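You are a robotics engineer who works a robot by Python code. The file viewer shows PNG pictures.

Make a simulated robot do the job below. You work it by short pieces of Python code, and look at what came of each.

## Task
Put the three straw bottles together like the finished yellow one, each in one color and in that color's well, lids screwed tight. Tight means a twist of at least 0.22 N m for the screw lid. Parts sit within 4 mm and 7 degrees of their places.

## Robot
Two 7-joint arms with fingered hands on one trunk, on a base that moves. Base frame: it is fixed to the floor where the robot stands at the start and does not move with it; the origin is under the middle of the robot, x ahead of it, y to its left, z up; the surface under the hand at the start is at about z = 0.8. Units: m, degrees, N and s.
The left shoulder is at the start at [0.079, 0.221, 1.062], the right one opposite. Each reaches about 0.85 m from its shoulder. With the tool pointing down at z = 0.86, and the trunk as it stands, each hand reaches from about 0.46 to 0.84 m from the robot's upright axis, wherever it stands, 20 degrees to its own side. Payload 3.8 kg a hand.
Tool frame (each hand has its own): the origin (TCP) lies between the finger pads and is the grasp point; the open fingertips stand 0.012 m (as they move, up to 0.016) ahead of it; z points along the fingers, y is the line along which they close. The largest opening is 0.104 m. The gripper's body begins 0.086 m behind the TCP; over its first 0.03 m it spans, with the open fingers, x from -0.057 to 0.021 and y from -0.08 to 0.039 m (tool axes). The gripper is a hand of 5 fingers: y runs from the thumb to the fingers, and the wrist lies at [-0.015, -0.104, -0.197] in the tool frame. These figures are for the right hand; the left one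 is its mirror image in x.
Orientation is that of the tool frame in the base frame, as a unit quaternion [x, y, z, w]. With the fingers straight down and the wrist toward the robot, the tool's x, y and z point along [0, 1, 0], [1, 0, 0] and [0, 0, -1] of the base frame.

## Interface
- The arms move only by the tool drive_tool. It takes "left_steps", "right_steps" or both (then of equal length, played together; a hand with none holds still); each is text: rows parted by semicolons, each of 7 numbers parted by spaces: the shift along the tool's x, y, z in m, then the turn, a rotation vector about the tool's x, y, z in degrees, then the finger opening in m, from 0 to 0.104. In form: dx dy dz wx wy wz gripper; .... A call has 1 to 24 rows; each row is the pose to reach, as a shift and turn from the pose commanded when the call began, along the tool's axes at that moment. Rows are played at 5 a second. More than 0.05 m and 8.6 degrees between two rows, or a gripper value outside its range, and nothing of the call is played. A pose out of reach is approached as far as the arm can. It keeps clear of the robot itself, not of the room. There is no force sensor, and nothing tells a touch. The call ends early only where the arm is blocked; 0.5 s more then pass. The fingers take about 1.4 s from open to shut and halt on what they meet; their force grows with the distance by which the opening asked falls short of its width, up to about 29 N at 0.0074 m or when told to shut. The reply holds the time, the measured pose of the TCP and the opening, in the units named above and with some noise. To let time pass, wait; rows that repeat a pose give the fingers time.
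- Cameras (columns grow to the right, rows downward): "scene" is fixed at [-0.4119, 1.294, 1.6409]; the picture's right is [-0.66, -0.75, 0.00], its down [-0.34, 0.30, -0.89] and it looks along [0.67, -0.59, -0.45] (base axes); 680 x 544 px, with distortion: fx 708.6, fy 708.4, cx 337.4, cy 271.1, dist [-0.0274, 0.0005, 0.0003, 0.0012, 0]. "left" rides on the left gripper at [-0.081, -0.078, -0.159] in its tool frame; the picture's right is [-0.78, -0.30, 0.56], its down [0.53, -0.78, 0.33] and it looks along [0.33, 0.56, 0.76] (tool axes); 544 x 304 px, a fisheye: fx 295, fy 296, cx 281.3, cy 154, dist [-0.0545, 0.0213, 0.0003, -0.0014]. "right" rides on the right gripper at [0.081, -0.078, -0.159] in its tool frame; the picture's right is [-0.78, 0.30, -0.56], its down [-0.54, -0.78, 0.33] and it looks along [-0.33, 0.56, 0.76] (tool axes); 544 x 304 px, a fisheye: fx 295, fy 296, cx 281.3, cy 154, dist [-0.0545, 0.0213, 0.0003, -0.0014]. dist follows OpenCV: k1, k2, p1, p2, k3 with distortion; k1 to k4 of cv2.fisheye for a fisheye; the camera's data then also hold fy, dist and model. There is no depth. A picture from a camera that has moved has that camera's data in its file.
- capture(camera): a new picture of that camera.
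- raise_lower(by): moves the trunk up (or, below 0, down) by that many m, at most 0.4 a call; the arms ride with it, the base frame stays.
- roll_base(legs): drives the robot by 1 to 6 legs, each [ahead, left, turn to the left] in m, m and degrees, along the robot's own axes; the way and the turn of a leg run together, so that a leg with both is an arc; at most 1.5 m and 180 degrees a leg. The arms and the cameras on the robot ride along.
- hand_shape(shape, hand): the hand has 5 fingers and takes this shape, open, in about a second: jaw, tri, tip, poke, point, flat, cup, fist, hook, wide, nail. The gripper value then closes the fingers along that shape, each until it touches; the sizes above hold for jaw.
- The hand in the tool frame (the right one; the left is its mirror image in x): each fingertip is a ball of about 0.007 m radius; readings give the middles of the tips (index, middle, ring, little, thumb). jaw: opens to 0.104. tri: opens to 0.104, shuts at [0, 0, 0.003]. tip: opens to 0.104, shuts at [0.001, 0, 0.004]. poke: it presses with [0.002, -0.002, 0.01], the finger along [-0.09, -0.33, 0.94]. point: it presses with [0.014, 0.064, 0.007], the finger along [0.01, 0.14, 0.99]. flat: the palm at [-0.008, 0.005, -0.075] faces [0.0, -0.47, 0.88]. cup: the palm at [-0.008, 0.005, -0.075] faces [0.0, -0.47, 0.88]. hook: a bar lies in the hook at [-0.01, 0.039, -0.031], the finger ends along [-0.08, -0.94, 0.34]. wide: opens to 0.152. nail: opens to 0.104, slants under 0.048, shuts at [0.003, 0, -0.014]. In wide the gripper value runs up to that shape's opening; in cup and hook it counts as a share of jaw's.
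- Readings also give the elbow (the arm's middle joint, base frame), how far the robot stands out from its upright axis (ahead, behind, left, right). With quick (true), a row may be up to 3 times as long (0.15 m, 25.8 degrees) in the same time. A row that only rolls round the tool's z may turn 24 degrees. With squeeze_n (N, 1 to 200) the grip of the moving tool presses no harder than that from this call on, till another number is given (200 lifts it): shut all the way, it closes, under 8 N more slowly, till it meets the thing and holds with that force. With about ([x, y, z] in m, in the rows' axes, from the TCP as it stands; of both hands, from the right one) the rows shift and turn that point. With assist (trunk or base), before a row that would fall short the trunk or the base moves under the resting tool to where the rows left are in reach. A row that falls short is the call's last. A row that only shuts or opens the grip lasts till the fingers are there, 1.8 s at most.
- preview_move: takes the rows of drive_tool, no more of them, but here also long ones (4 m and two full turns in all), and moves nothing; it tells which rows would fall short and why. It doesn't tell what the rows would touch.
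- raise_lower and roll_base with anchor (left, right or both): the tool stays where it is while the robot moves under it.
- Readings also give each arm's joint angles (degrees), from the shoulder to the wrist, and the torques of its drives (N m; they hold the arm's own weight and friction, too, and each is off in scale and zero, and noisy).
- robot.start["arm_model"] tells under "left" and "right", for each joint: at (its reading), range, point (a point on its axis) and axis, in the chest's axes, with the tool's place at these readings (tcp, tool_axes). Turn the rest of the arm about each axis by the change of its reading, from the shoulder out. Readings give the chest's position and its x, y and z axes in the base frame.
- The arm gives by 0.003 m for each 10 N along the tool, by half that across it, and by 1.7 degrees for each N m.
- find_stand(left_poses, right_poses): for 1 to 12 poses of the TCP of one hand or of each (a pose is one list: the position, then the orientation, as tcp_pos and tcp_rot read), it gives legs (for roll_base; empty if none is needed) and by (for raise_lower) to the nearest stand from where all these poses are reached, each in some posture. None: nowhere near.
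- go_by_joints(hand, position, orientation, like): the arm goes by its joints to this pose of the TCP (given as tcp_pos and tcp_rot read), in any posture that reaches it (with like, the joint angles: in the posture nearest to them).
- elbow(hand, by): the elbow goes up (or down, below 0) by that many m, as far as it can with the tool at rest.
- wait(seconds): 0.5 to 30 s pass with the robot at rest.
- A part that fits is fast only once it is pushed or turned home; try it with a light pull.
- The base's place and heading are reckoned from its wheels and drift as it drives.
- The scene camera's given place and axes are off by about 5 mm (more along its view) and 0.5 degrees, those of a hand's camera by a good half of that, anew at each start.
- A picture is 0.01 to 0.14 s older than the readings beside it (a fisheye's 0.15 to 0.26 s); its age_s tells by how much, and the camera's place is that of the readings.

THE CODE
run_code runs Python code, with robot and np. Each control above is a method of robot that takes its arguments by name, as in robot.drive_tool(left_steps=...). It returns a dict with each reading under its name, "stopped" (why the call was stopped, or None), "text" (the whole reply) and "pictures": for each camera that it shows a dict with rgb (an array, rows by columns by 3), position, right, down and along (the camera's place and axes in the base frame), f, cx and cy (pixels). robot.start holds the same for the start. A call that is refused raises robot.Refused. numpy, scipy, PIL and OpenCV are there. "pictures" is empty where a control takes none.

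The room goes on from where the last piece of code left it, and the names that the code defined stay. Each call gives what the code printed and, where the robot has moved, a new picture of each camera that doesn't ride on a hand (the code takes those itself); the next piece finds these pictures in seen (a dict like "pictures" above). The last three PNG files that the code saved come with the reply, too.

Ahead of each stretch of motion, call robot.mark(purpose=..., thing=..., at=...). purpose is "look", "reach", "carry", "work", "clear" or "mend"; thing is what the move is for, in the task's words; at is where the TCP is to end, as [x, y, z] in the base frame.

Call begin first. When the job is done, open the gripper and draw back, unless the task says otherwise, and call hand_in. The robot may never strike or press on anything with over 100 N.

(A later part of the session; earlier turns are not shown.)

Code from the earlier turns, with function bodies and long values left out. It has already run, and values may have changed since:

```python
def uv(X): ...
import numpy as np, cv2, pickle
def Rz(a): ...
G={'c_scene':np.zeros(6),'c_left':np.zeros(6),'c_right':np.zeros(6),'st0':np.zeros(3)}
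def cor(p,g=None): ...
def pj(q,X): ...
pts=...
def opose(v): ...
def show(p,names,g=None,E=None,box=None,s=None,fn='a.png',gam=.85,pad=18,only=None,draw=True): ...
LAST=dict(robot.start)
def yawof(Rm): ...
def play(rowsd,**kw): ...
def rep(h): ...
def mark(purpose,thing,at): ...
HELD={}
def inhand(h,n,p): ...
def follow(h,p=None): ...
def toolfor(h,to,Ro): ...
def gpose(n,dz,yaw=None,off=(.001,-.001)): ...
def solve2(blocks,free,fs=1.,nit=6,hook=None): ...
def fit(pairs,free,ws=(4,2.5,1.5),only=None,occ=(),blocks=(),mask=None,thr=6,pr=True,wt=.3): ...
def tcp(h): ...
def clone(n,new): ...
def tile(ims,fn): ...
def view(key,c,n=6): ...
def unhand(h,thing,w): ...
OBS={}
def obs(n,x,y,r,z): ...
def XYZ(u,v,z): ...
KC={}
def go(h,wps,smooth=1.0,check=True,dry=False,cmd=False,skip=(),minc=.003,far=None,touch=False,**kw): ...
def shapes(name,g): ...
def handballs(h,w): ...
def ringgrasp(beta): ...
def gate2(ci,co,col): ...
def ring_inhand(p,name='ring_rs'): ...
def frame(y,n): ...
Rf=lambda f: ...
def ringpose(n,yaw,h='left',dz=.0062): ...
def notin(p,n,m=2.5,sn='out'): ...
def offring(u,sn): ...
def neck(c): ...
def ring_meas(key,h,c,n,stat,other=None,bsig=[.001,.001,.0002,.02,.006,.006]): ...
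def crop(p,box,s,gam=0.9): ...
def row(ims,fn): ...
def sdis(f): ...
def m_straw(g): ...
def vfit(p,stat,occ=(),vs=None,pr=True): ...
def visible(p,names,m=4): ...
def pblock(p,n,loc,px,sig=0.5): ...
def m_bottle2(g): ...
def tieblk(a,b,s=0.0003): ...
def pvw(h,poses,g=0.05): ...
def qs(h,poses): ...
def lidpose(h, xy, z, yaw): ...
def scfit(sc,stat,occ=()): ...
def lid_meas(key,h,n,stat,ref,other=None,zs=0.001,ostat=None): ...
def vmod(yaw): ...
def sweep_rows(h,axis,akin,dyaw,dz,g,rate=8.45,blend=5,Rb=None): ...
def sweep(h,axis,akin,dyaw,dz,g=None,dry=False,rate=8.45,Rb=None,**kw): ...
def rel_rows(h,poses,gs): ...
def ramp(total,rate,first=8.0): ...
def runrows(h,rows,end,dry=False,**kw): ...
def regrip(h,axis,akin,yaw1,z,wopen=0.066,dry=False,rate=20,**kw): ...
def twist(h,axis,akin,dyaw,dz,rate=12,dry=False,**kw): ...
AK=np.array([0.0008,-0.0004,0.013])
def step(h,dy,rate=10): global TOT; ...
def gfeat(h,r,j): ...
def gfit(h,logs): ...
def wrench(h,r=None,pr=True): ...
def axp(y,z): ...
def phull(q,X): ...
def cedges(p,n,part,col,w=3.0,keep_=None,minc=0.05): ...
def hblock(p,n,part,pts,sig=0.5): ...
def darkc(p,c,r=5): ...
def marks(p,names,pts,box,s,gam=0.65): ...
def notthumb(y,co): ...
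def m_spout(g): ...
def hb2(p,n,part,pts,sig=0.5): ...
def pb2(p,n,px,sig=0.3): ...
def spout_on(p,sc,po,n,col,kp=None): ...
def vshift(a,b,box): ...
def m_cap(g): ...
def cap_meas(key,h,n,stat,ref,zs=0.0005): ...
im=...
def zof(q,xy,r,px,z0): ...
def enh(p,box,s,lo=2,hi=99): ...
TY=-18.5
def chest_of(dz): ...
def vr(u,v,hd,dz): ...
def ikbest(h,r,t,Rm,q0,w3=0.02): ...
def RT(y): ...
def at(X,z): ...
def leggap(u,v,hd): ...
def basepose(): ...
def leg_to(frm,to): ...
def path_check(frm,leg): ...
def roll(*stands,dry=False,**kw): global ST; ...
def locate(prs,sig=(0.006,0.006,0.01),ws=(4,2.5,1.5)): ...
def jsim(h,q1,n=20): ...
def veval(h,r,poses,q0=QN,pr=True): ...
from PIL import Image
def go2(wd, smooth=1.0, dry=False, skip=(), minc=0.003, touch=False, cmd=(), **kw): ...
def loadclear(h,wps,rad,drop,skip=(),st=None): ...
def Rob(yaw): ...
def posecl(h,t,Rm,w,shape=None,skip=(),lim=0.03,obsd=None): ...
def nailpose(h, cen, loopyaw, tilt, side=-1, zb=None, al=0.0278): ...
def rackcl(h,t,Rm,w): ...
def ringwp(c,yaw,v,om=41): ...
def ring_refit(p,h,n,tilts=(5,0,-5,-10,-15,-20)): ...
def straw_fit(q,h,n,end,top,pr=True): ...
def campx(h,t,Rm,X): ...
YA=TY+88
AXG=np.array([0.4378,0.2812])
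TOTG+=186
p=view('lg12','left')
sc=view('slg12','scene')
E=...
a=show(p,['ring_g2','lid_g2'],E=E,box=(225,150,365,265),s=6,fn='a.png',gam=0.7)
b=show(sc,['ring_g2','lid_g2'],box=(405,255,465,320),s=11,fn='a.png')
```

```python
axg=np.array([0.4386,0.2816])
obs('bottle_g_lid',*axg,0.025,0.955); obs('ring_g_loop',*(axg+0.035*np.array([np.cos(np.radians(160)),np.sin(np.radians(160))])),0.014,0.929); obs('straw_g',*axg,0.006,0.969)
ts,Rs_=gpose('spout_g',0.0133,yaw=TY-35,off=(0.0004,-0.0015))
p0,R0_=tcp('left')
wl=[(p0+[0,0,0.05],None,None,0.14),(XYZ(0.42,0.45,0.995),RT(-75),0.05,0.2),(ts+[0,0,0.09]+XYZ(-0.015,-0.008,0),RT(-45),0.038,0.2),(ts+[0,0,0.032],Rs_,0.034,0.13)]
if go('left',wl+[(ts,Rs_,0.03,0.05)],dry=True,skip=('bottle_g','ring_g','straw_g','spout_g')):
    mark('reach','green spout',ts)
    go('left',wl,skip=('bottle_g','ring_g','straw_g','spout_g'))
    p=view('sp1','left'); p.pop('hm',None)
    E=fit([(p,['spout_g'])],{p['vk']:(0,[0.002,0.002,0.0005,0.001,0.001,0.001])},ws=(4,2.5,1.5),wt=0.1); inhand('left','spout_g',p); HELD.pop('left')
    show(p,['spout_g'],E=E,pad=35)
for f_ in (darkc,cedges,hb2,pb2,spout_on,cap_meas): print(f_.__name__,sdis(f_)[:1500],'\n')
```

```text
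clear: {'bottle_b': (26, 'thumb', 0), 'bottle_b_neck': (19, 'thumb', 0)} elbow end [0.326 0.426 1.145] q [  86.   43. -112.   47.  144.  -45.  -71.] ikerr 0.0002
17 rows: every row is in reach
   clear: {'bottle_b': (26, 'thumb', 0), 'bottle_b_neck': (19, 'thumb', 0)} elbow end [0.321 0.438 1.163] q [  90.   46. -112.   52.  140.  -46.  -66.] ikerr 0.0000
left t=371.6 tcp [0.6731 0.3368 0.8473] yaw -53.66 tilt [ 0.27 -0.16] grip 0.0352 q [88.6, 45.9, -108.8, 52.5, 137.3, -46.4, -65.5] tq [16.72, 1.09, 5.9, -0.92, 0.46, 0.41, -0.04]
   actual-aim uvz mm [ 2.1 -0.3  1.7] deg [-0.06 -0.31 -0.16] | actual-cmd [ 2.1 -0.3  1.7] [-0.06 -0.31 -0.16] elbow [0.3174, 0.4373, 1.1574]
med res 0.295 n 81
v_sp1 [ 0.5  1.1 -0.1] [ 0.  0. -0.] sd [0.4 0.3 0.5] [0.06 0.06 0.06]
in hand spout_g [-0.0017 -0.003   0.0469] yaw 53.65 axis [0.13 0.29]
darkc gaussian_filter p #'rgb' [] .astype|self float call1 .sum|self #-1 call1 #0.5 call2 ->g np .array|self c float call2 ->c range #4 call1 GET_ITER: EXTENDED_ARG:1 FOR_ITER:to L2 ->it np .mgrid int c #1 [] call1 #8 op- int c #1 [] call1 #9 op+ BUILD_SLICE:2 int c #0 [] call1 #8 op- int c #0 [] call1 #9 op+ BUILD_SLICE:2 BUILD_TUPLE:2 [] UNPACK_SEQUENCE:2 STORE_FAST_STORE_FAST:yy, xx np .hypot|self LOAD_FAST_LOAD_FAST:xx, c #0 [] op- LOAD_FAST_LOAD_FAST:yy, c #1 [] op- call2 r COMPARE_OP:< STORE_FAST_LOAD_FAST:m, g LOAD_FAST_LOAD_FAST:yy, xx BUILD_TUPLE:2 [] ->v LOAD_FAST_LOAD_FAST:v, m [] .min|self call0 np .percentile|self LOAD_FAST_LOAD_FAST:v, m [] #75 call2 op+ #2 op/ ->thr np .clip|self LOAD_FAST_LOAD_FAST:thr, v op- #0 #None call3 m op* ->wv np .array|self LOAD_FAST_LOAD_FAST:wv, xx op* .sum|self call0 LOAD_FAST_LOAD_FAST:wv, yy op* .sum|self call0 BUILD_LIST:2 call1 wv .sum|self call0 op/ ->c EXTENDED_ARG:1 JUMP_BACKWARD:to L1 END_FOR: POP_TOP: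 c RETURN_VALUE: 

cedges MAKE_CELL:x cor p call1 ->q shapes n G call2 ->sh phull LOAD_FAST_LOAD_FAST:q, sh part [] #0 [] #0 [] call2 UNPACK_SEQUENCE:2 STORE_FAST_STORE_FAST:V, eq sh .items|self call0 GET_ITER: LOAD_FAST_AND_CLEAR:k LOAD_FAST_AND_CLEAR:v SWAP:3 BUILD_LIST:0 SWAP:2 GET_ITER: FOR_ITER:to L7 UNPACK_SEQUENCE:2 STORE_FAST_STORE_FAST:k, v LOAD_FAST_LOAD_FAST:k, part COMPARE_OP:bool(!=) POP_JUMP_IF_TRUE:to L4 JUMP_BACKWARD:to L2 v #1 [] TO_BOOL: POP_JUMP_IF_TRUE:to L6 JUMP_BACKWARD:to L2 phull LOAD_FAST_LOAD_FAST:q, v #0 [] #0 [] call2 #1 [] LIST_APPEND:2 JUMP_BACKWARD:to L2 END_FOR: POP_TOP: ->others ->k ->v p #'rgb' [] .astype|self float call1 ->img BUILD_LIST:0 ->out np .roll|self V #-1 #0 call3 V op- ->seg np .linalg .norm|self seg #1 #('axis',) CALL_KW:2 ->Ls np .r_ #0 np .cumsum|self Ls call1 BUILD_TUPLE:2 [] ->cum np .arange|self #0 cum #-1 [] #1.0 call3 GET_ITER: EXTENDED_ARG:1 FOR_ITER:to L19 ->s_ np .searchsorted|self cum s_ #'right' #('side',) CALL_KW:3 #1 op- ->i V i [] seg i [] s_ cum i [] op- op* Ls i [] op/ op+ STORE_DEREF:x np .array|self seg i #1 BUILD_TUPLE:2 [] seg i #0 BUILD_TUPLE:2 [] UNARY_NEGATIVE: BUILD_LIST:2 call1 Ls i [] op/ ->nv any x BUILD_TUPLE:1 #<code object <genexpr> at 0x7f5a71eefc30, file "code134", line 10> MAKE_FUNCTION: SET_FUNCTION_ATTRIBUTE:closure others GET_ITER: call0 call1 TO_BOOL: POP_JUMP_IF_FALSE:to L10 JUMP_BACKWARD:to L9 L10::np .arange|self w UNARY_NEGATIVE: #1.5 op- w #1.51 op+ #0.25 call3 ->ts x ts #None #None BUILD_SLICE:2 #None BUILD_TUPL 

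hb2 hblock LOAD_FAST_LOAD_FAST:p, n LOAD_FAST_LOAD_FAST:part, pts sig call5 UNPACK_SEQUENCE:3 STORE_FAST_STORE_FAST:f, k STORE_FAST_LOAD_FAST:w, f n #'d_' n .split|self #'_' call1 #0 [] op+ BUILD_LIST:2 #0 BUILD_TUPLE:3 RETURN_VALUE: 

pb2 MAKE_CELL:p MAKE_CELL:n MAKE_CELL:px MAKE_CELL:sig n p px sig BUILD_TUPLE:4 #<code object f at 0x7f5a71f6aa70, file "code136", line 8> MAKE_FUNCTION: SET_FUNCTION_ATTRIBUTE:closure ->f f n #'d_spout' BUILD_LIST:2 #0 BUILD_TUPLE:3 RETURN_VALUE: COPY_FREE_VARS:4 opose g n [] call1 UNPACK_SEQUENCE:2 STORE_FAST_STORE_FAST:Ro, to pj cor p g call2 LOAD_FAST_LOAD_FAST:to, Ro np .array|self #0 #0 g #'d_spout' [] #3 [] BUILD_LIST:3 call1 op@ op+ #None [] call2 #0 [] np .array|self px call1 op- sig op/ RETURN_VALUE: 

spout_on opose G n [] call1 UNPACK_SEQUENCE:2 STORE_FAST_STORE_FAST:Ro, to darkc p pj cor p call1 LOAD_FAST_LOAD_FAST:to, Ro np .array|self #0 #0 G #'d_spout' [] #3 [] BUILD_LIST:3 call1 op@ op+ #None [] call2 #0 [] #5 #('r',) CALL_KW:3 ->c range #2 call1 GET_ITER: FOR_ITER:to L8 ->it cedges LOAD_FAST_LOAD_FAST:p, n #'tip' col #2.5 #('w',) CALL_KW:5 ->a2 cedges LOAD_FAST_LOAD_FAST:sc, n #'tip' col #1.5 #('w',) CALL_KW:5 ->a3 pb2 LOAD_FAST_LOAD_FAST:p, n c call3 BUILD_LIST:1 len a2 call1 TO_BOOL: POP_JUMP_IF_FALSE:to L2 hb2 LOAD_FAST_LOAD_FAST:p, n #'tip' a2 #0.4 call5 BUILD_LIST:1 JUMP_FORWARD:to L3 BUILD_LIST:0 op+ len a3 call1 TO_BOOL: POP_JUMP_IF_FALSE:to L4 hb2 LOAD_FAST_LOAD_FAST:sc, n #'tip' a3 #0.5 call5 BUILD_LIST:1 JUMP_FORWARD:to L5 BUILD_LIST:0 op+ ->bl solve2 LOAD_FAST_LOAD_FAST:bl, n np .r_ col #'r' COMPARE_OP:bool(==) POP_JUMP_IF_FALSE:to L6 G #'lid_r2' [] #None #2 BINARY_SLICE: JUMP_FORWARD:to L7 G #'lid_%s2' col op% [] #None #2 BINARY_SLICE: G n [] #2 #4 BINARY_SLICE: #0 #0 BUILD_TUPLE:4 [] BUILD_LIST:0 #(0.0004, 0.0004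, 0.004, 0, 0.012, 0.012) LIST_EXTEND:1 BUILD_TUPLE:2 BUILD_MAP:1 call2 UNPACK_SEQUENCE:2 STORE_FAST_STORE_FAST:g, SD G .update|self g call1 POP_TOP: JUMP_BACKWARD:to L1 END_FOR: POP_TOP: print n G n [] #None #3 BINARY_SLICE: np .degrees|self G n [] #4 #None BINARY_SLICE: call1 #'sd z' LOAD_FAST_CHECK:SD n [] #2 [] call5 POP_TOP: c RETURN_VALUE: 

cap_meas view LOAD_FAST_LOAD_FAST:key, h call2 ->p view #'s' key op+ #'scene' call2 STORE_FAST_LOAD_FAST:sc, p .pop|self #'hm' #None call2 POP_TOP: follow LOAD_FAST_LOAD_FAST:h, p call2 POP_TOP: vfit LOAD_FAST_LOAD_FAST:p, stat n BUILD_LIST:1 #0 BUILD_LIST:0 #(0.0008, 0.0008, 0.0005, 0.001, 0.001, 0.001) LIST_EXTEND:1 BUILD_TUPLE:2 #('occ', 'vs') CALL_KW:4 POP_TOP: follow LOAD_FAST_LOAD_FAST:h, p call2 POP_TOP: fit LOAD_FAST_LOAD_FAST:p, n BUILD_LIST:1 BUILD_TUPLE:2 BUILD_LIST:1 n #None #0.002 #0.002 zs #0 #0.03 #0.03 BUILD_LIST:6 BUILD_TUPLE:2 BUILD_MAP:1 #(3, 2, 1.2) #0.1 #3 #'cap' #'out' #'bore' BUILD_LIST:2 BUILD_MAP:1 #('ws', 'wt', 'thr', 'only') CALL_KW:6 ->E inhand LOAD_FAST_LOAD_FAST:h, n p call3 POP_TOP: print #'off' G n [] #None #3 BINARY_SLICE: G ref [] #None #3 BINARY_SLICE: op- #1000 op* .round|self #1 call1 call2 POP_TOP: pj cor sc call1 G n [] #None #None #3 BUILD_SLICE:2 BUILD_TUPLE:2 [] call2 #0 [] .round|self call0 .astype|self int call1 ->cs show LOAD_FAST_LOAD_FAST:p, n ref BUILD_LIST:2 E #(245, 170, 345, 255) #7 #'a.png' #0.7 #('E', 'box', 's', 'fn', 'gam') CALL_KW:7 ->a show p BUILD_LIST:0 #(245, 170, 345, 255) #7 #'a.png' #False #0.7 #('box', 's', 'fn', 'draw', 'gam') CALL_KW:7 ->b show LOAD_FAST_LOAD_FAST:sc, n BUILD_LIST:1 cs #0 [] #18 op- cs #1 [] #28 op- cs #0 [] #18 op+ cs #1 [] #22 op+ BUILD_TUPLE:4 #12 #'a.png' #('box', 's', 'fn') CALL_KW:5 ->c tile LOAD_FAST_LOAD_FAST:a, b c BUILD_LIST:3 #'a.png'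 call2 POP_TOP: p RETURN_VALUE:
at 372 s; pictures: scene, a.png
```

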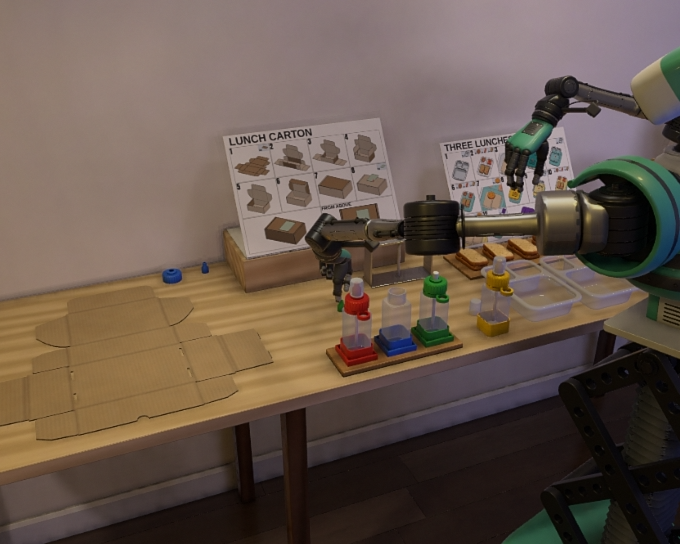

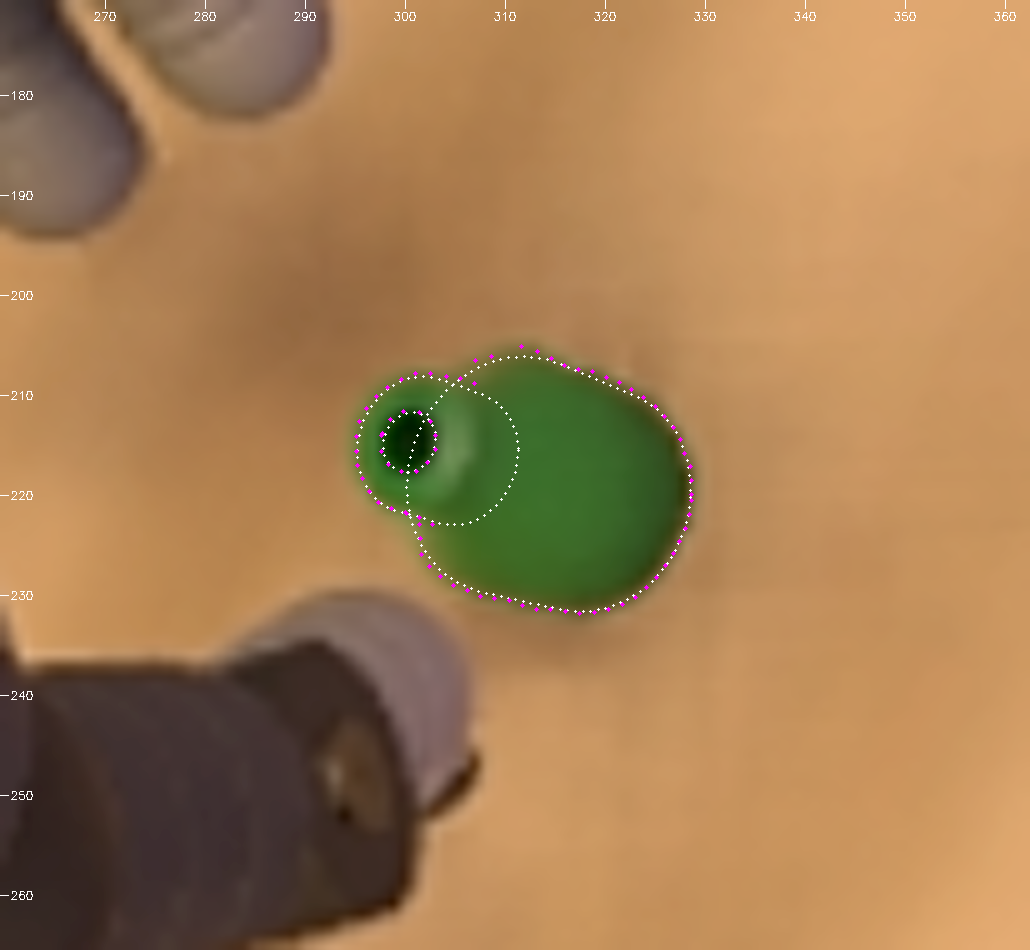

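```python
ts,Rs_=gpose('spout_g',0.0133,yaw=TY-35,off=(-0.0004,-0.001))
go('left',[(ts+[0,0,0.024],Rs_,0.034,0.04),(ts,Rs_,0.03,0.055)],skip=('spout_g',))
p=view('sp2','left'); p.pop('hm',None)
E=fit([(p,['spout_g'])],{p['vk']:(0,[0.002,0.002,0.0005,0.001,0.001,0.001])},ws=(4,2.5,1.5),wt=0.1); inhand('left','spout_g',p)
d=HELD.pop('left')[1]-np.array([-0.0004,-0.001,0.0133]); print(d)
d=np.clip(d,-0.002,0.002)
play({'left':np.array([[*d,0,0,0,0.026],[*d,0,0,0,0.0]])},squeeze_n=12); KC.pop('left',None); rep('left'); print(LAST['left_fingertips'])
p=view('sp3','left'); p.pop('hm',None); G[p['vk']]=G['v_sp2'].copy(); clone('spout_g','spout_gh')
show(p,['spout_gh'],box=(250,170,330,245),s=12,gam=0.65)
```

```text
clear: {} elbow end [0.325 0.425 1.141] q [  84.   43. -109.   47.  141.  -46.  -70.] ikerr 0.0002
left t=373.3 tcp [0.6698 0.3357 0.8146] yaw -53.62 tilt [-0.03  0.19] grip 0.0317 q [83.7, 43.8, -106.3, 48.8, 137.5, -45.4, -68.3] tq [17.41, 1.82, 5.37, -1.14, 0.38, 0.34, 0.03]
   actual-aim uvz mm [-0.8 -3.4  1.1] deg [ 0.17  0.09 -0.12] | actual-cmd [ 0.7 -2.3  2. ] [ 0.13 -0.11 -0.22] elbow [0.3211, 0.4318, 1.1404]
med res 0.343 n 79
v_sp2 [ 0.6  2.3 -0.1] [ 0.01  0.   -0.  ] sd [0.4 0.2 0.5] [0.06 0.06 0.06]
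in hand spout_g [ 0.0009 -0.0008  0.0143] yaw 53.62 axis [ 0.09 -0.18]
[0.0013 0.0002 0.001 ]
left t=374.5 tcp [0.6714 0.3365 0.8134] yaw -53.51 tilt [0.03 0.16] grip 0.0085 q [83.3, 43.4, -106.0, 47.8, 137.8, -45.6, -68.8] tq [15.26, 1.94, 4.44, -0.89, 0.23, 0.07, -0.04]
[[-0.009, 0.0123, 0.0052], [0.0087, 0.0108, 0.0039], [0.0245, -0.0069, -0.0551], [0.0361, -0.0079, -0.062], [0.0007, -0.0153, 0.0039]]
at 374 s; pictures: scene, a.png
```

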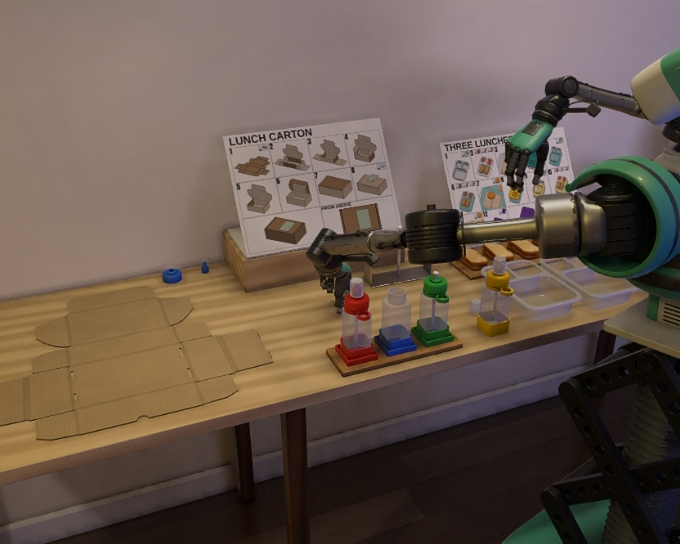

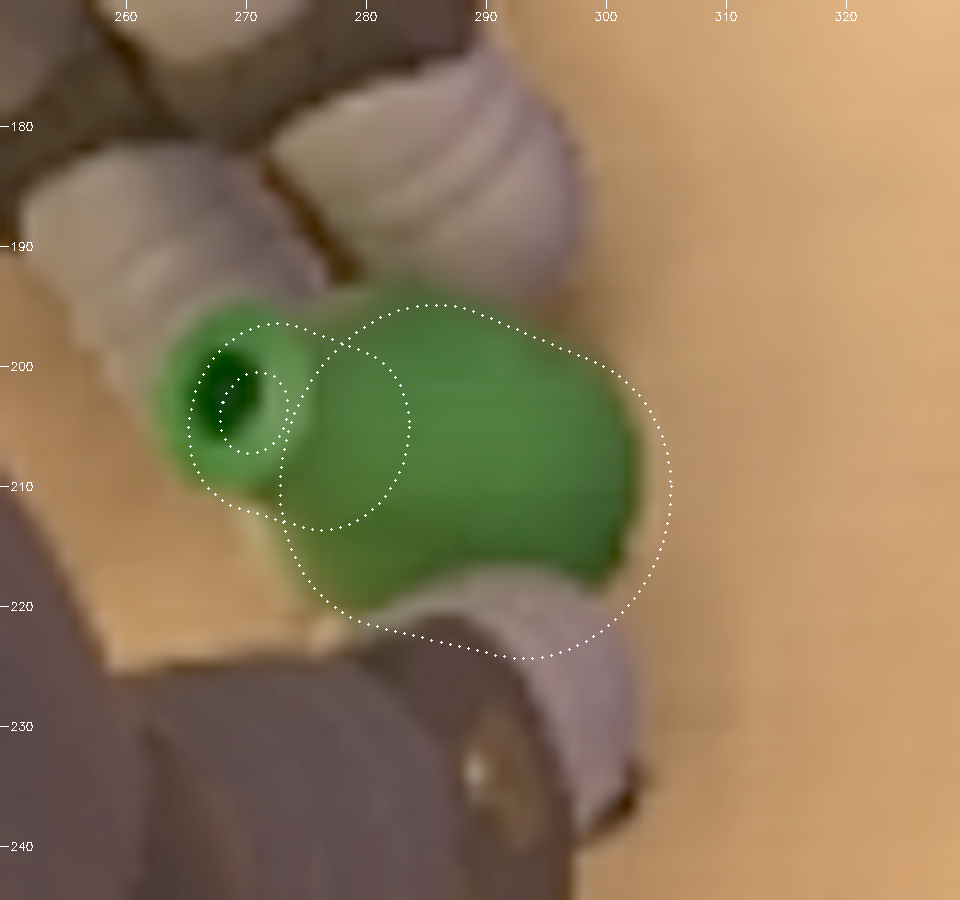

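```python
def spout_fit(p,h,n,col,sig,sc=None,its=3,show_=True,c=None):
    Ro,to=opose(G[n]); c0=pj(cor(p),(to+Ro@np.array([0,0,G['d_spout'][3]]))[None])[0]
    c=darkc(p,c0 if c is None else c,r=5); prior=G[n].copy()
    for it in range(its):
        Ro,to=opose(G[n]); cb=pj(cor(p),(to+Ro@np.array([0,0,0.004]))[None])[0]
        bl=[pb2(p,n,c)]
        pts=[]
        if it>0:
            a1=np.array(cedges(p,n,'body',col,w=2.5)); a2=np.array(cedges(p,n,'tip',col,w=2.5))
            if len(a1): 
                a1=a1[((a1[:,0]>cb[0]+2) if h=='left' else (a1[:,0]<cb[0]-2))&(a1[:,1]<cb[1]+7)]
            if len(a1): bl.append(hb2(p,n,'body',a1,0.5)); pts+=list(a1)
            if len(a2): bl.append(hb2(p,n,'tip',a2,0.7)); pts+=list(a2)
        if sc is not None and it>0:
            for part in ('body','tip'):
                a3=cedges(sc,n,part,col,w=1.5)
                if len(a3): bl.append(hb2(sc,n,part,a3,0.6))
        s_=list(sig) if it>0 else [0.004,0.004,1e-5,0,1e-5,1e-5]
        g,SD=solve2(bl,{n:(prior,s_)}); G.update(g)
    print(n,G[n][:3],np.degrees(G[n][4:]),'sd',np.round(np.array(SD[n])*[1e3,1e3,1e3,57,57,57],2),'npts',len(pts))
    inhand(h,n,p)
    return np.array(pts+[c])
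print(list(shapes('spout_gh',G).keys()))
pts=spout_fit(p,'left','spout_gh','g',[0.003,0.003,0.0002,0,0.01,0.01])
im=marks(p,['spout_gh'],pts,(250,175,320,235),12); 
(im if isinstance(im,Image.Image) else Image.fromarray(im)).save('a.png')
```

```text
['out', 'tip', 'hole']
Traceback (most recent call last):
  File "code246", line 24, in <module>
    pts=spout_fit(p,'left','spout_gh','g',[0.003,0.003,0.0002,0,0.01,0.01])
  File "code246", line 9, in spout_fit
    a1=np.array(cedges(p,n,'body',col,w=2.5)); a2=np.array(cedges(p,n,'tip',col,w=2.5))
                ~~~~~~^^^^^^^^^^^^^^^^^^^^^^
  File "code134", line 4, in cedges
    q=cor(p); sh=shapes(n,G); V,eq=phull(q,sh[part][0][0])
                                           ~~^^^^^^
KeyError: 'body'
at 374 s; pictures: none, as the robot has not moved
```

```python
def spout_fit(p,h,n,col,sig,sc=None,its=4,c=None):
    Ro,to=opose(G[n]); c0=pj(cor(p),(to+Ro@np.array([0,0,G['d_spout'][3]]))[None])[0]
    c=darkc(p,c0 if c is None else c,r=5); prior=G[n].copy(); pts=[]
    for it in range(its):
        Ro,to=opose(G[n]); cb=pj(cor(p),(to+Ro@np.array([0,0,0.004]))[None])[0]
        bl=[pb2(p,n,c)]; pts=[]
        if it>0:
            a1=np.array(cedges(p,n,'out',col,w=2.5)); a2=np.array(cedges(p,n,'tip',col,w=2.5))
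            if len(a1): a1=a1[((a1[:,0]>cb[0]+2) if h=='left' else (a1[:,0]<cb[0]-2))&(a1[:,1]<cb[1]+7)]
            if len(a1): bl.append(hb2(p,n,'out',a1,0.5)); pts+=list(a1)
            if len(a2): bl.append(hb2(p,n,'tip',a2,0.7)); pts+=list(a2)
            if sc is not None:
                for part in ('out','tip'):
                    a3=cedges(sc,n,part,col,w=1.5)
                    if len(a3): bl.append(hb2(sc,n,part,a3,0.6))
        s_=list(sig) if it>0 else [0.004,0.004,1e-5,0,1e-5,1e-5]
        g,SD=solve2(bl,{n:(prior,s_)}); G.update(g)
    print(n,G[n][:3],np.degrees(G[n][4:]),'sd',np.round(np.array(SD[n])*[1e3,1e3,1e3,57,57,57],2),'npts',len(pts))
    inhand(h,n,p)
    return np.array(pts+[c])
clone('spout_g','spout_gh')
pts=spout_fit(p,'left','spout_gh','g',[0.003,0.003,0.0002,0,0.01,0.01])
im=marks(p,['spout_gh'],pts,(250,175,320,235),12); 
(im if isinstance(im,Image.Image) else Image.fromarray(im)).save('a.png')
```

```text
spout_gh [0.6727 0.3384 0.8003] [-0.0011  0.1999] sd [0.24 0.18 0.2  0.   0.41 0.46] npts 44
in hand spout_gh [0.0003 0.0007 0.013 ] yaw 53.51 axis [ 0.29 -0.  ]
at 374 s; pictures: tmp.png, a.png
```

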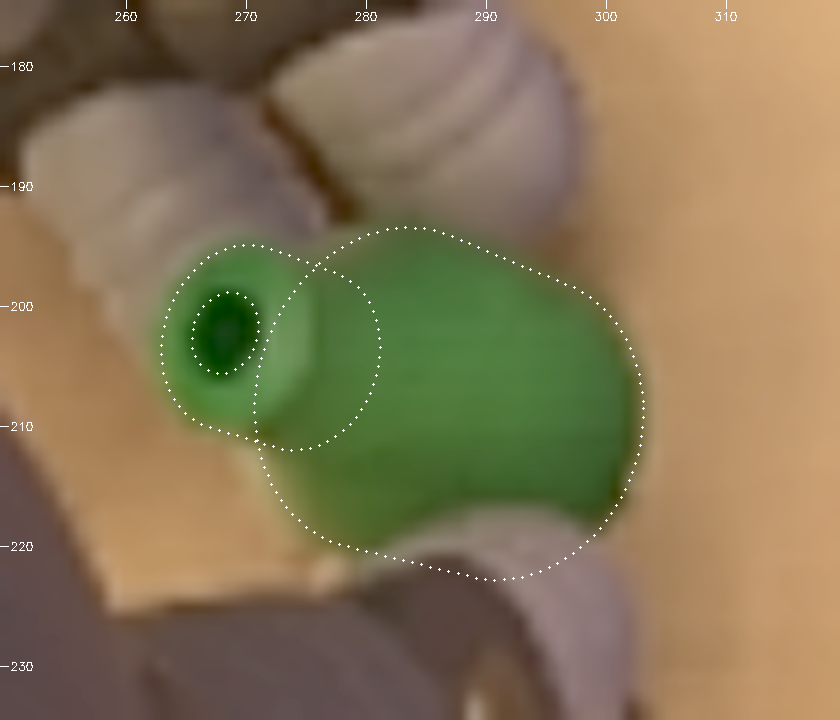

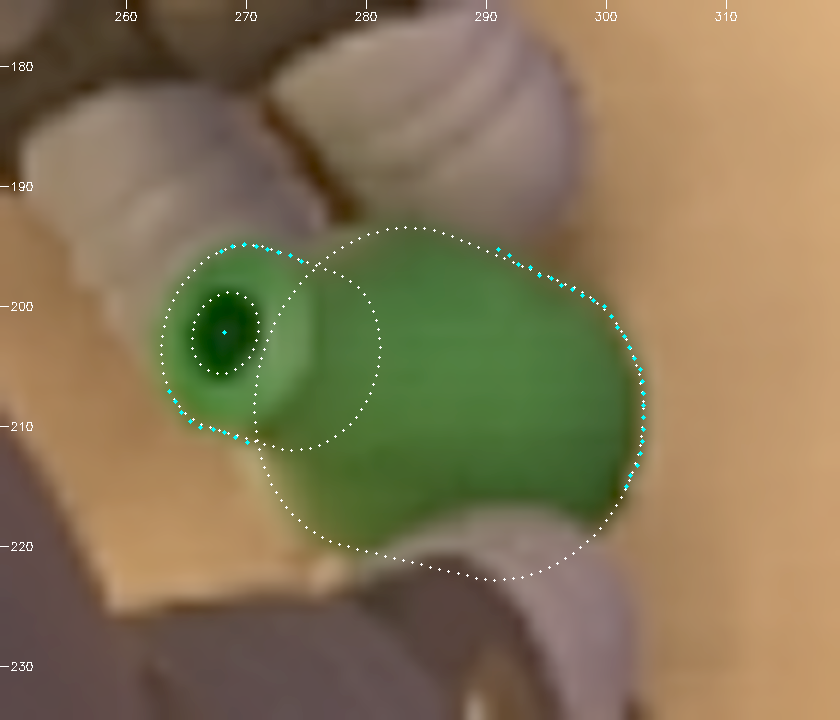

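```python
OBS.pop('spout_g',None)
G['lid_g2'][:2]=axg; G['straw_g'][:2]=axg
th,Rh=lidpose('left',axg,0.9755,TY-20)
p0,R0_=tcp('left')
wl=[(p0+[0,0,0.05],None,None,0.15),(XYZ(0.45,0.47,0.99),RT(-27),None,0.22),(th+[0,0,0.035]+XYZ(0.02,0.008,0),Rh,None,0.17),(th,Rh,None,0.06)]
loadclear('left',wl,0.02,0.013,skip=('straw_g',))
mark('carry','green spout onto the green straw',th-[0,0,0.02])
go('left',wl,skip=('straw_g',))
p=view('sp4','left'); p.pop('hm',None); sc=view('ssp4','scene'); follow('left',p)
print(visible(p,['well_g','cap_2','straw_2','well_b']))
show(p,['spout_gh','lid_g2','ring_g2','well_g','cap_2','straw_2','straw_g'],box=(0,0,544,304),s=2.4,fn='b.png')
a=show(p,['spout_gh'],box=(245,170,345,260),s=8,fn='a.png',gam=0.7); b=show(sc,['spout_gh','lid_g2'],box=(415,245,455,300),s=13,fn='a.png'); tile([a,b],'a.png')
```

```text
load clearance {'bottle_b_neck': np.float64(0.059), 'bottle_g': np.float64(0.056), 'bottle_g_neck': np.float64(0.032), 'ring_g_loop': np.float64(0.047), 'ring_g_band': np.float64(0.047), 'bottle_g_lid': np.float64(0.021)}
   clear: {} elbow end [0.112 0.554 1.188] q [ 111.   95. -107.  134.   84.  -53.    6.] ikerr 0.0003
left t=377.9 tcp [0.4365 0.2801 0.9901] yaw -38.59 tilt [-0.04  0.09] grip 0.0073 q [122.0, 95.1, -117.1, 134.8, 84.4, -54.4, 5.9] tq [5.93, -3.74, 6.52, 0.07, 0.0, 0.83, -0.06]
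   actual-aim uvz mm [-0.8 -2.   1.6] deg [-0.2   0.17 -0.09] | actual-cmd [-0.8 -2.   1.6] [-0.2   0.17 -0.09] elbow [0.1126, 0.5535, 1.1831]
['well_g', 'cap_2', 'straw_2', 'well_b']
at 378 s; pictures: scene, b.png, a.png
```

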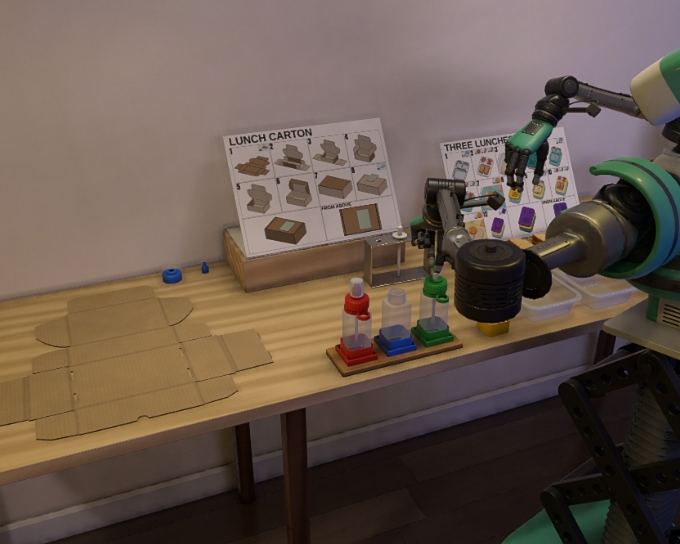

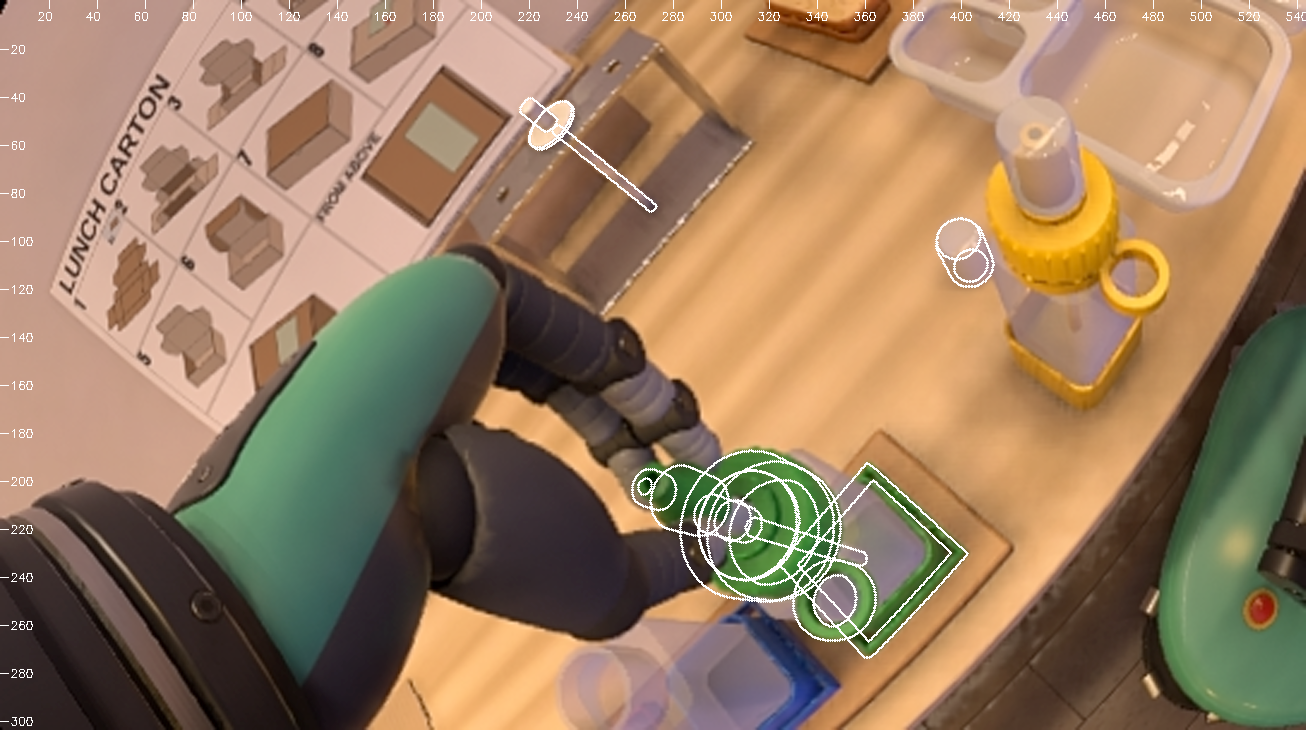

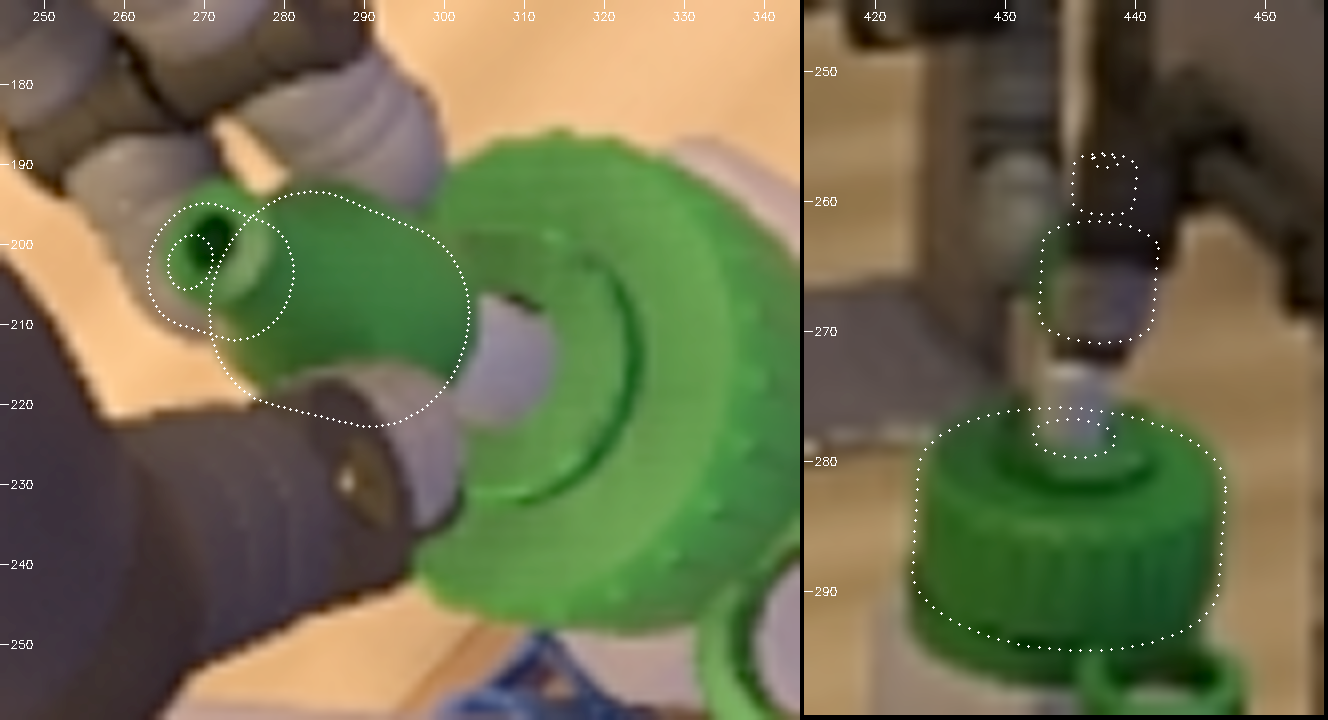

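```python
vfit(p,['well_g','cap_2','well_b','straw_2'],occ=['spout_gh','lid_g2','ring_g2','bottle_g'],vs=(0,[0.001]*3+[0.001]*3)); follow('left',p)
clone('lid_g2','lid_g3'); clone('straw_g','straw_g3')
E=fit([(p,['lid_g3'])],{'lid_g3':(None,[0.001,0.001,0.0002,0,0.002,0.002])},ws=(3,1.5),wt=0.1,occ=['spout_gh','ring_g2'],only={'lid':['out']},mask=lambda u,sn=None:(u[:,0]>303))
G['straw_g3'][:2]=G['lid_g3'][:2]
q=view('sp4r','right',8); q.pop('hm',None)
a=show(p,['lid_g3','straw_g3'],E=E,box=(255,175,365,270),s=8,fn='a.png',gam=0.7); b=show(q,[],box=(255,15,310,75),s=13,fn='a.png'); tile([a,b],'a.png')
print(sdis(cedges)[1400:])
```

```text
med res 0.161 n 264
v_sp4 [ 0.6  0.6 -0. ] [-0.    0.01 -0.04] sd [0.4 0.4 0.5] [0.05 0.05 0.05]
med res 0.499 n 71
lid_g3 [0.4375 0.2805 0.9301] [ 0.    0.03 -0.01] moved [-1.1 -1.1 -0. ] sd [0.36 0.18 0.2 ] [0.   0.11 0.11]
NARY_NEGATIVE: #1.5 op- w #1.51 op+ #0.25 call3 ->ts x ts #None #None BUILD_SLICE:2 #None BUILD_TUPLE:2 [] nv op* op+ ->pts np .stack|self range #3 call1 GET_ITER: LOAD_FAST_AND_CLEAR:k SWAP:2 L11::0 SWAP:2 GET_ITER: L12::to L13 ->k map_coordinates img #Ellipsis k BUILD_TUPLE:2 [] pts #None #None BUILD_SLICE:2 #1 BUILD_TUPLE:2 [] pts #None #None BUILD_SLICE:2 #0 BUILD_TUPLE:2 [] BUILD_LIST:2 #1 #'nearest' #('order', 'mode') CALL_KW:4 LIST_APPEND:2 JUMP_BACKWARD:to L12 L13::END_FOR POP_TOP: L14::2 ->k #-1 call2 ->c cscore c col call2 ->sc_ sc_ #None #-12 BINARY_SLICE: sc_ #12 #None BINARY_SLICE: op- ->d np .argmax|self d call1 ->j d j [] minc COMPARE_OP:bool(<) POP_JUMP_IF_TRUE:to L15 iscol c j [] col call2 TO_BOOL: POP_JUMP_IF_FALSE:to L15 iscol c j #12 op+ [] col call2 TO_BOOL: POP_JUMP_IF_FALSE:to L16 L15::1 JUMP_BACKWARD:to L9 L16::c j [] c j #12 op+ [] ->co ->ci c j j #13 op+ BINARY_SLICE: ci op- co ci op- op@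 co ci op- co ci op- op@ op/ ->f np .argmax|self f #0.5 COMPARE_OP:> call1 ->k k #0 COMPARE_OP:bool(==) POP_JUMP_IF_FALSE:to L17 EXTENDED_ARG:1 JUMP_BACKWARD:to L9 L17::ts j k op+ #1 op- [] #0.25 #0.5 f k #1 op- [] op- op* f k [] f k #1 op- [] op- op/ op+ ->t x t nv op* op+ ->y keep_ POP_JUMP_IF_NONE:to L18 keep_ y co call2 TO_BOOL: POP_JUMP_IF_TRUE:to L18 EXTENDED_ARG:1 JUMP_BACKWARD:to L9 L18::out .append|self y call1 POP_TOP: EXTENDED_ARG:1 JUMP_BACKWARD:to L9 L19::END_FOR POP_TOP: np .array|self out call1 .reshape|self #-1 #2 call2 RETURN_VALUE: L20::2 POP_TOP: SWAP:3 ->v ->k RERAISE:0 L21::2 POP_TOP: SWAP:2 ->k RERAISE:0 COPY_FREE_VARS:1 RETURN_GENERATOR: POP_TOP: .0 GET_ITER: FOR_ITER:to L3 STORE_FAST_LOAD_FAST:e, e #None #None BUILD_SLICE:2 #None #2 BUILD_SLICE:2 BUILD_TUPLE:2 [] x op@ e #None #None BUILD_SLICE:2 #2 BUILD_TUPLE:2 [] op+ .max|self call0 #0.7 COMPARE_OP:< YIELD_VALUE:0 POP_TOP: JUMP_BACKWARD:to L2 END_FOR: POP_TOP: RETURN_CONST:None CALL_INTRINSIC_1:INTRINSIC_STOPITERATION_ERROR RERAISE:1
at 378 s; pictures: a.png
```

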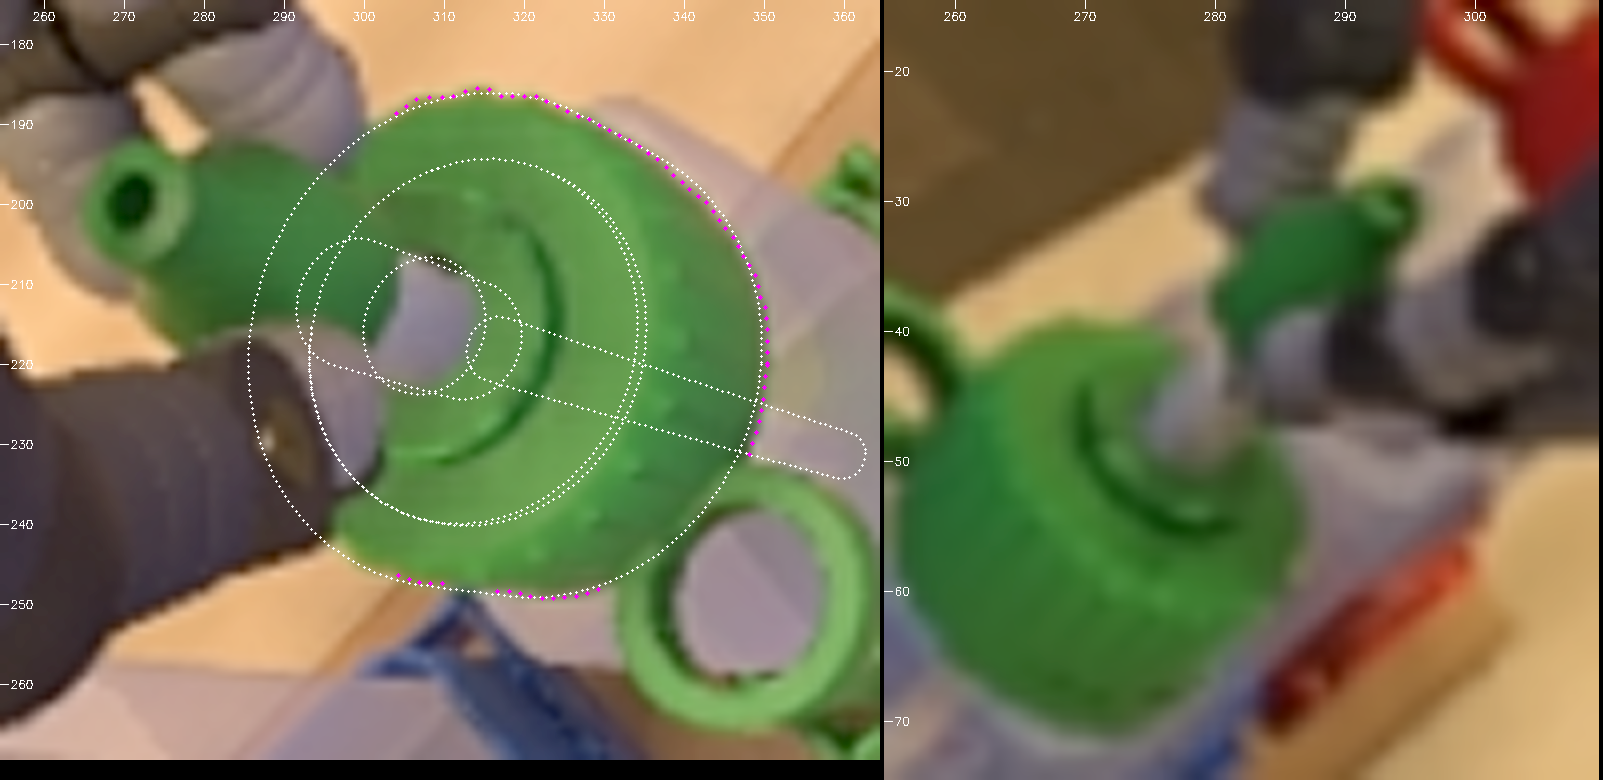

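```python
clone('ring_g2','ring_g3'); G['ring_g3'][:2]+=G['lid_g3'][:2]-np.array([0.4384,0.281])
def reg_small(q,objs,col,w=2.0,its=3,sig=(0.002,0.002,0.002,0.004,0.004,0.004),keepf=None):
    # register a far view on the colour outline of nearby known parts
    for it in range(its):
        bl=[]
        for n,part in objs:
            a=cedges(q,n,part,col,w=w,keep_=keepf)
            if len(a):
                f_,k_,w_=hblock(q,n,part,a,0.5); bl.append((f_,[q['vk']],0))
        g,SD=solve2(bl,{q['vk']:(np.zeros(6),list(sig))}); G.update(g)
    print('reg',G[q['vk']].round(4))
reg_small(q,[('lid_g3','out')],'g',w=2.5,keepf=lambda y,co:(y[1]<45 and y[0]<276 and y[0]>262) or (y[0]>281 and y[1]>50))
follow('left',p)
n='spout_gh'; prior=G[n].copy(); c=darkc(p,(270.6,199.4),r=5); print(c)
for it in range(4):
    bl=[pb2(p,n,c)]; pts=[]; ptq=[]
    if it>0:
        a1=cedges(p,n,'out','g',w=2.5,keep_=lambda y,co:(y[1]<197 and y[0]<294) or (y[0]>300 and 206<y[1]<217) or (y[0]<277 and y[1]>210))
        a2=cedges(p,n,'tip','g',w=2.5)
        a3=cedges(q,n,'out','g',w=2.0,keep_=lambda y,co:y[1]<37.5 and y[0]<292); a4=cedges(q,n,'tip','g',w=2.0)
        for vv,part,a,s_ in ((p,'out',a1,0.5),(p,'tip',a2,0.7),(q,'out',a3,0.6),(q,'tip',a4,0.6)):
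            if len(a): bl.append(hb2(vv,n,part,a,s_))
        pts=np.vstack([a1,a2]); ptq=np.vstack([a3,a4])
    g,SD=solve2(bl,{n:(prior,[0.002,0.002,0.0006,0,0.1,0.1] if it else [0.004,0.004,1e-5,0,1e-5,1e-5])}); G.update(g)
print(G[n][:3],np.degrees(G[n][4:]),np.round(np.array(SD[n])*[1e3,1e3,1e3,57,57,57],2)); inhand('left',n,p)
print('spout-lid',uv(G[n][:3]-G['lid_g3'][:3])*1e3)
tile([marks(p,[n],pts,(255,180,320,235),13),marks(q,[n,'lid_g3'],ptq,(255,20,305,75),13)],'a.png')
```

```text
reg [ 0.0004 -0.0006  0.0005  0.0007 -0.0006 -0.0003]
[270.9602 199.7069]
[0.4367 0.2798 0.9775] [ 3.2146 -0.3821] [0.27 0.25 0.3  0.   0.66 0.75]
in hand spout_gh [-0.001   0.0003  0.0125] yaw 53.48 axis [-2.68  1.61]
spout-lid [-0.5251 -0.9053 47.4155]
at 378 s; pictures: tmp.png, a.png
```

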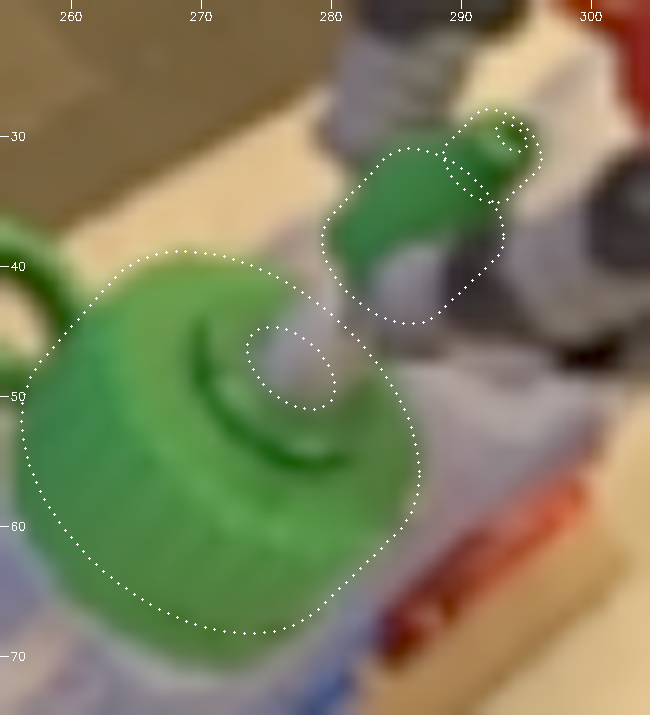

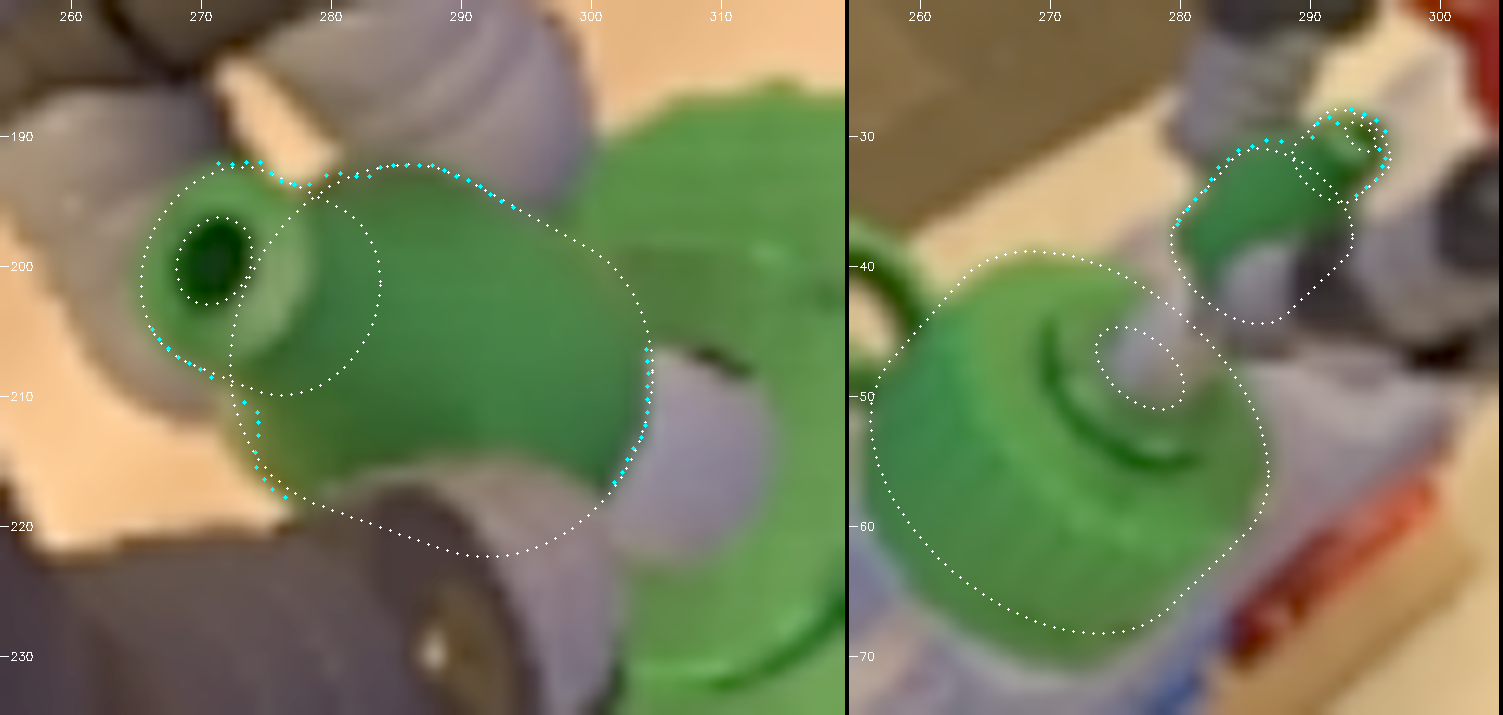

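```python
tgt=G['lid_g3'][:2]+np.array([-0.0001,0.0002]); yo=np.degrees(G['spout_gh'][3])
t1,R1=toolfor('left',np.r_[tgt,0.9725],Rz(yo)); t2,_=toolfor('left',np.r_[tgt,0.9485],Rz(yo))
wrench('left')
mark('work','push the green spout home',t2+[0,0,0.007])
go('left',[(t1,R1,None,0.009,7),(t2,R1,None,0.022)],skip=('straw_g','bottle_g','ring_g'),touch=True)
wrench('left'); print(LAST['left_fingertips'])
p=view('sp5','left'); p.pop('hm',None); sc=view('ssp5','scene'); q=view('sp5r','right',8); q.pop('hm',None); G[q['vk']]=G['v_sp4r'].copy()
vfit(p,['well_g','cap_2','well_b','straw_2'],occ=['spout_gh','lid_g2','ring_g2','bottle_g'],vs=(0,[0.001]*3+[0.001]*3)); follow('left',p)
print(G['spout_gh'][:3])
tile([show(p,['spout_gh','lid_g3'],box=(245,170,345,260),s=8,fn='a.png',gam=0.7),show(q,['spout_gh','lid_g3'],box=(255,20,305,75),s=13,fn='a.png')],'a.png')
```

```text
F [-0.1 -0.9  0.3] M [ 0.25 -0.04  0.19] sdMz 0.09 d [-0.68  0.35 -0.03 -0.21  0.08  0.03 -0.06]
   clear: {} elbow end [0.106 0.554 1.177] q [ 117.   96. -118.  133.   85.  -48.    3.] ikerr 0.0004
left t=380.4 tcp [0.4395 0.281  0.967 ] yaw -38.58 tilt [ 0.15 -3.18] grip 0.0067 q [118.6, 96.1, -119.0, 133.1, 84.8, -48.1, 2.9] tq [0.13, -2.9, 1.6, 0.5, -0.15, -0.9, -0.13]
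   actual-aim uvz mm [ 2.  -0.7  6. ] deg [ 0.1  -0.56  0.01] | actual-cmd [ 1.8 -1.2  6.9] [-0.   -0.46 -0.07] elbow [0.1073, 0.5529, 1.1749]
F [ 2.5 -0.7 13.6] M [ 0.08  0.22 -0.11] sdMz 0.10 d [-6.38  0.83 -5.01 -0.18 -0.14 -1.74 -0.12]
[[-0.0095, 0.0113, 0.0049], [0.0099, 0.0087, 0.003], [0.0244, -0.0042, -0.0651], [0.0372, -0.0052, -0.0714], [0.0013, -0.0131, 0.0035]]
med res 0.257 n 260
v_sp5 [-1.   0.5 -0.4] [ 0.01 -0.02 -0.03] sd [0.4 0.4 0.6] [0.05 0.05 0.05]
[0.438  0.2798 0.9541]
at 381 s; pictures: scene, a.png
```

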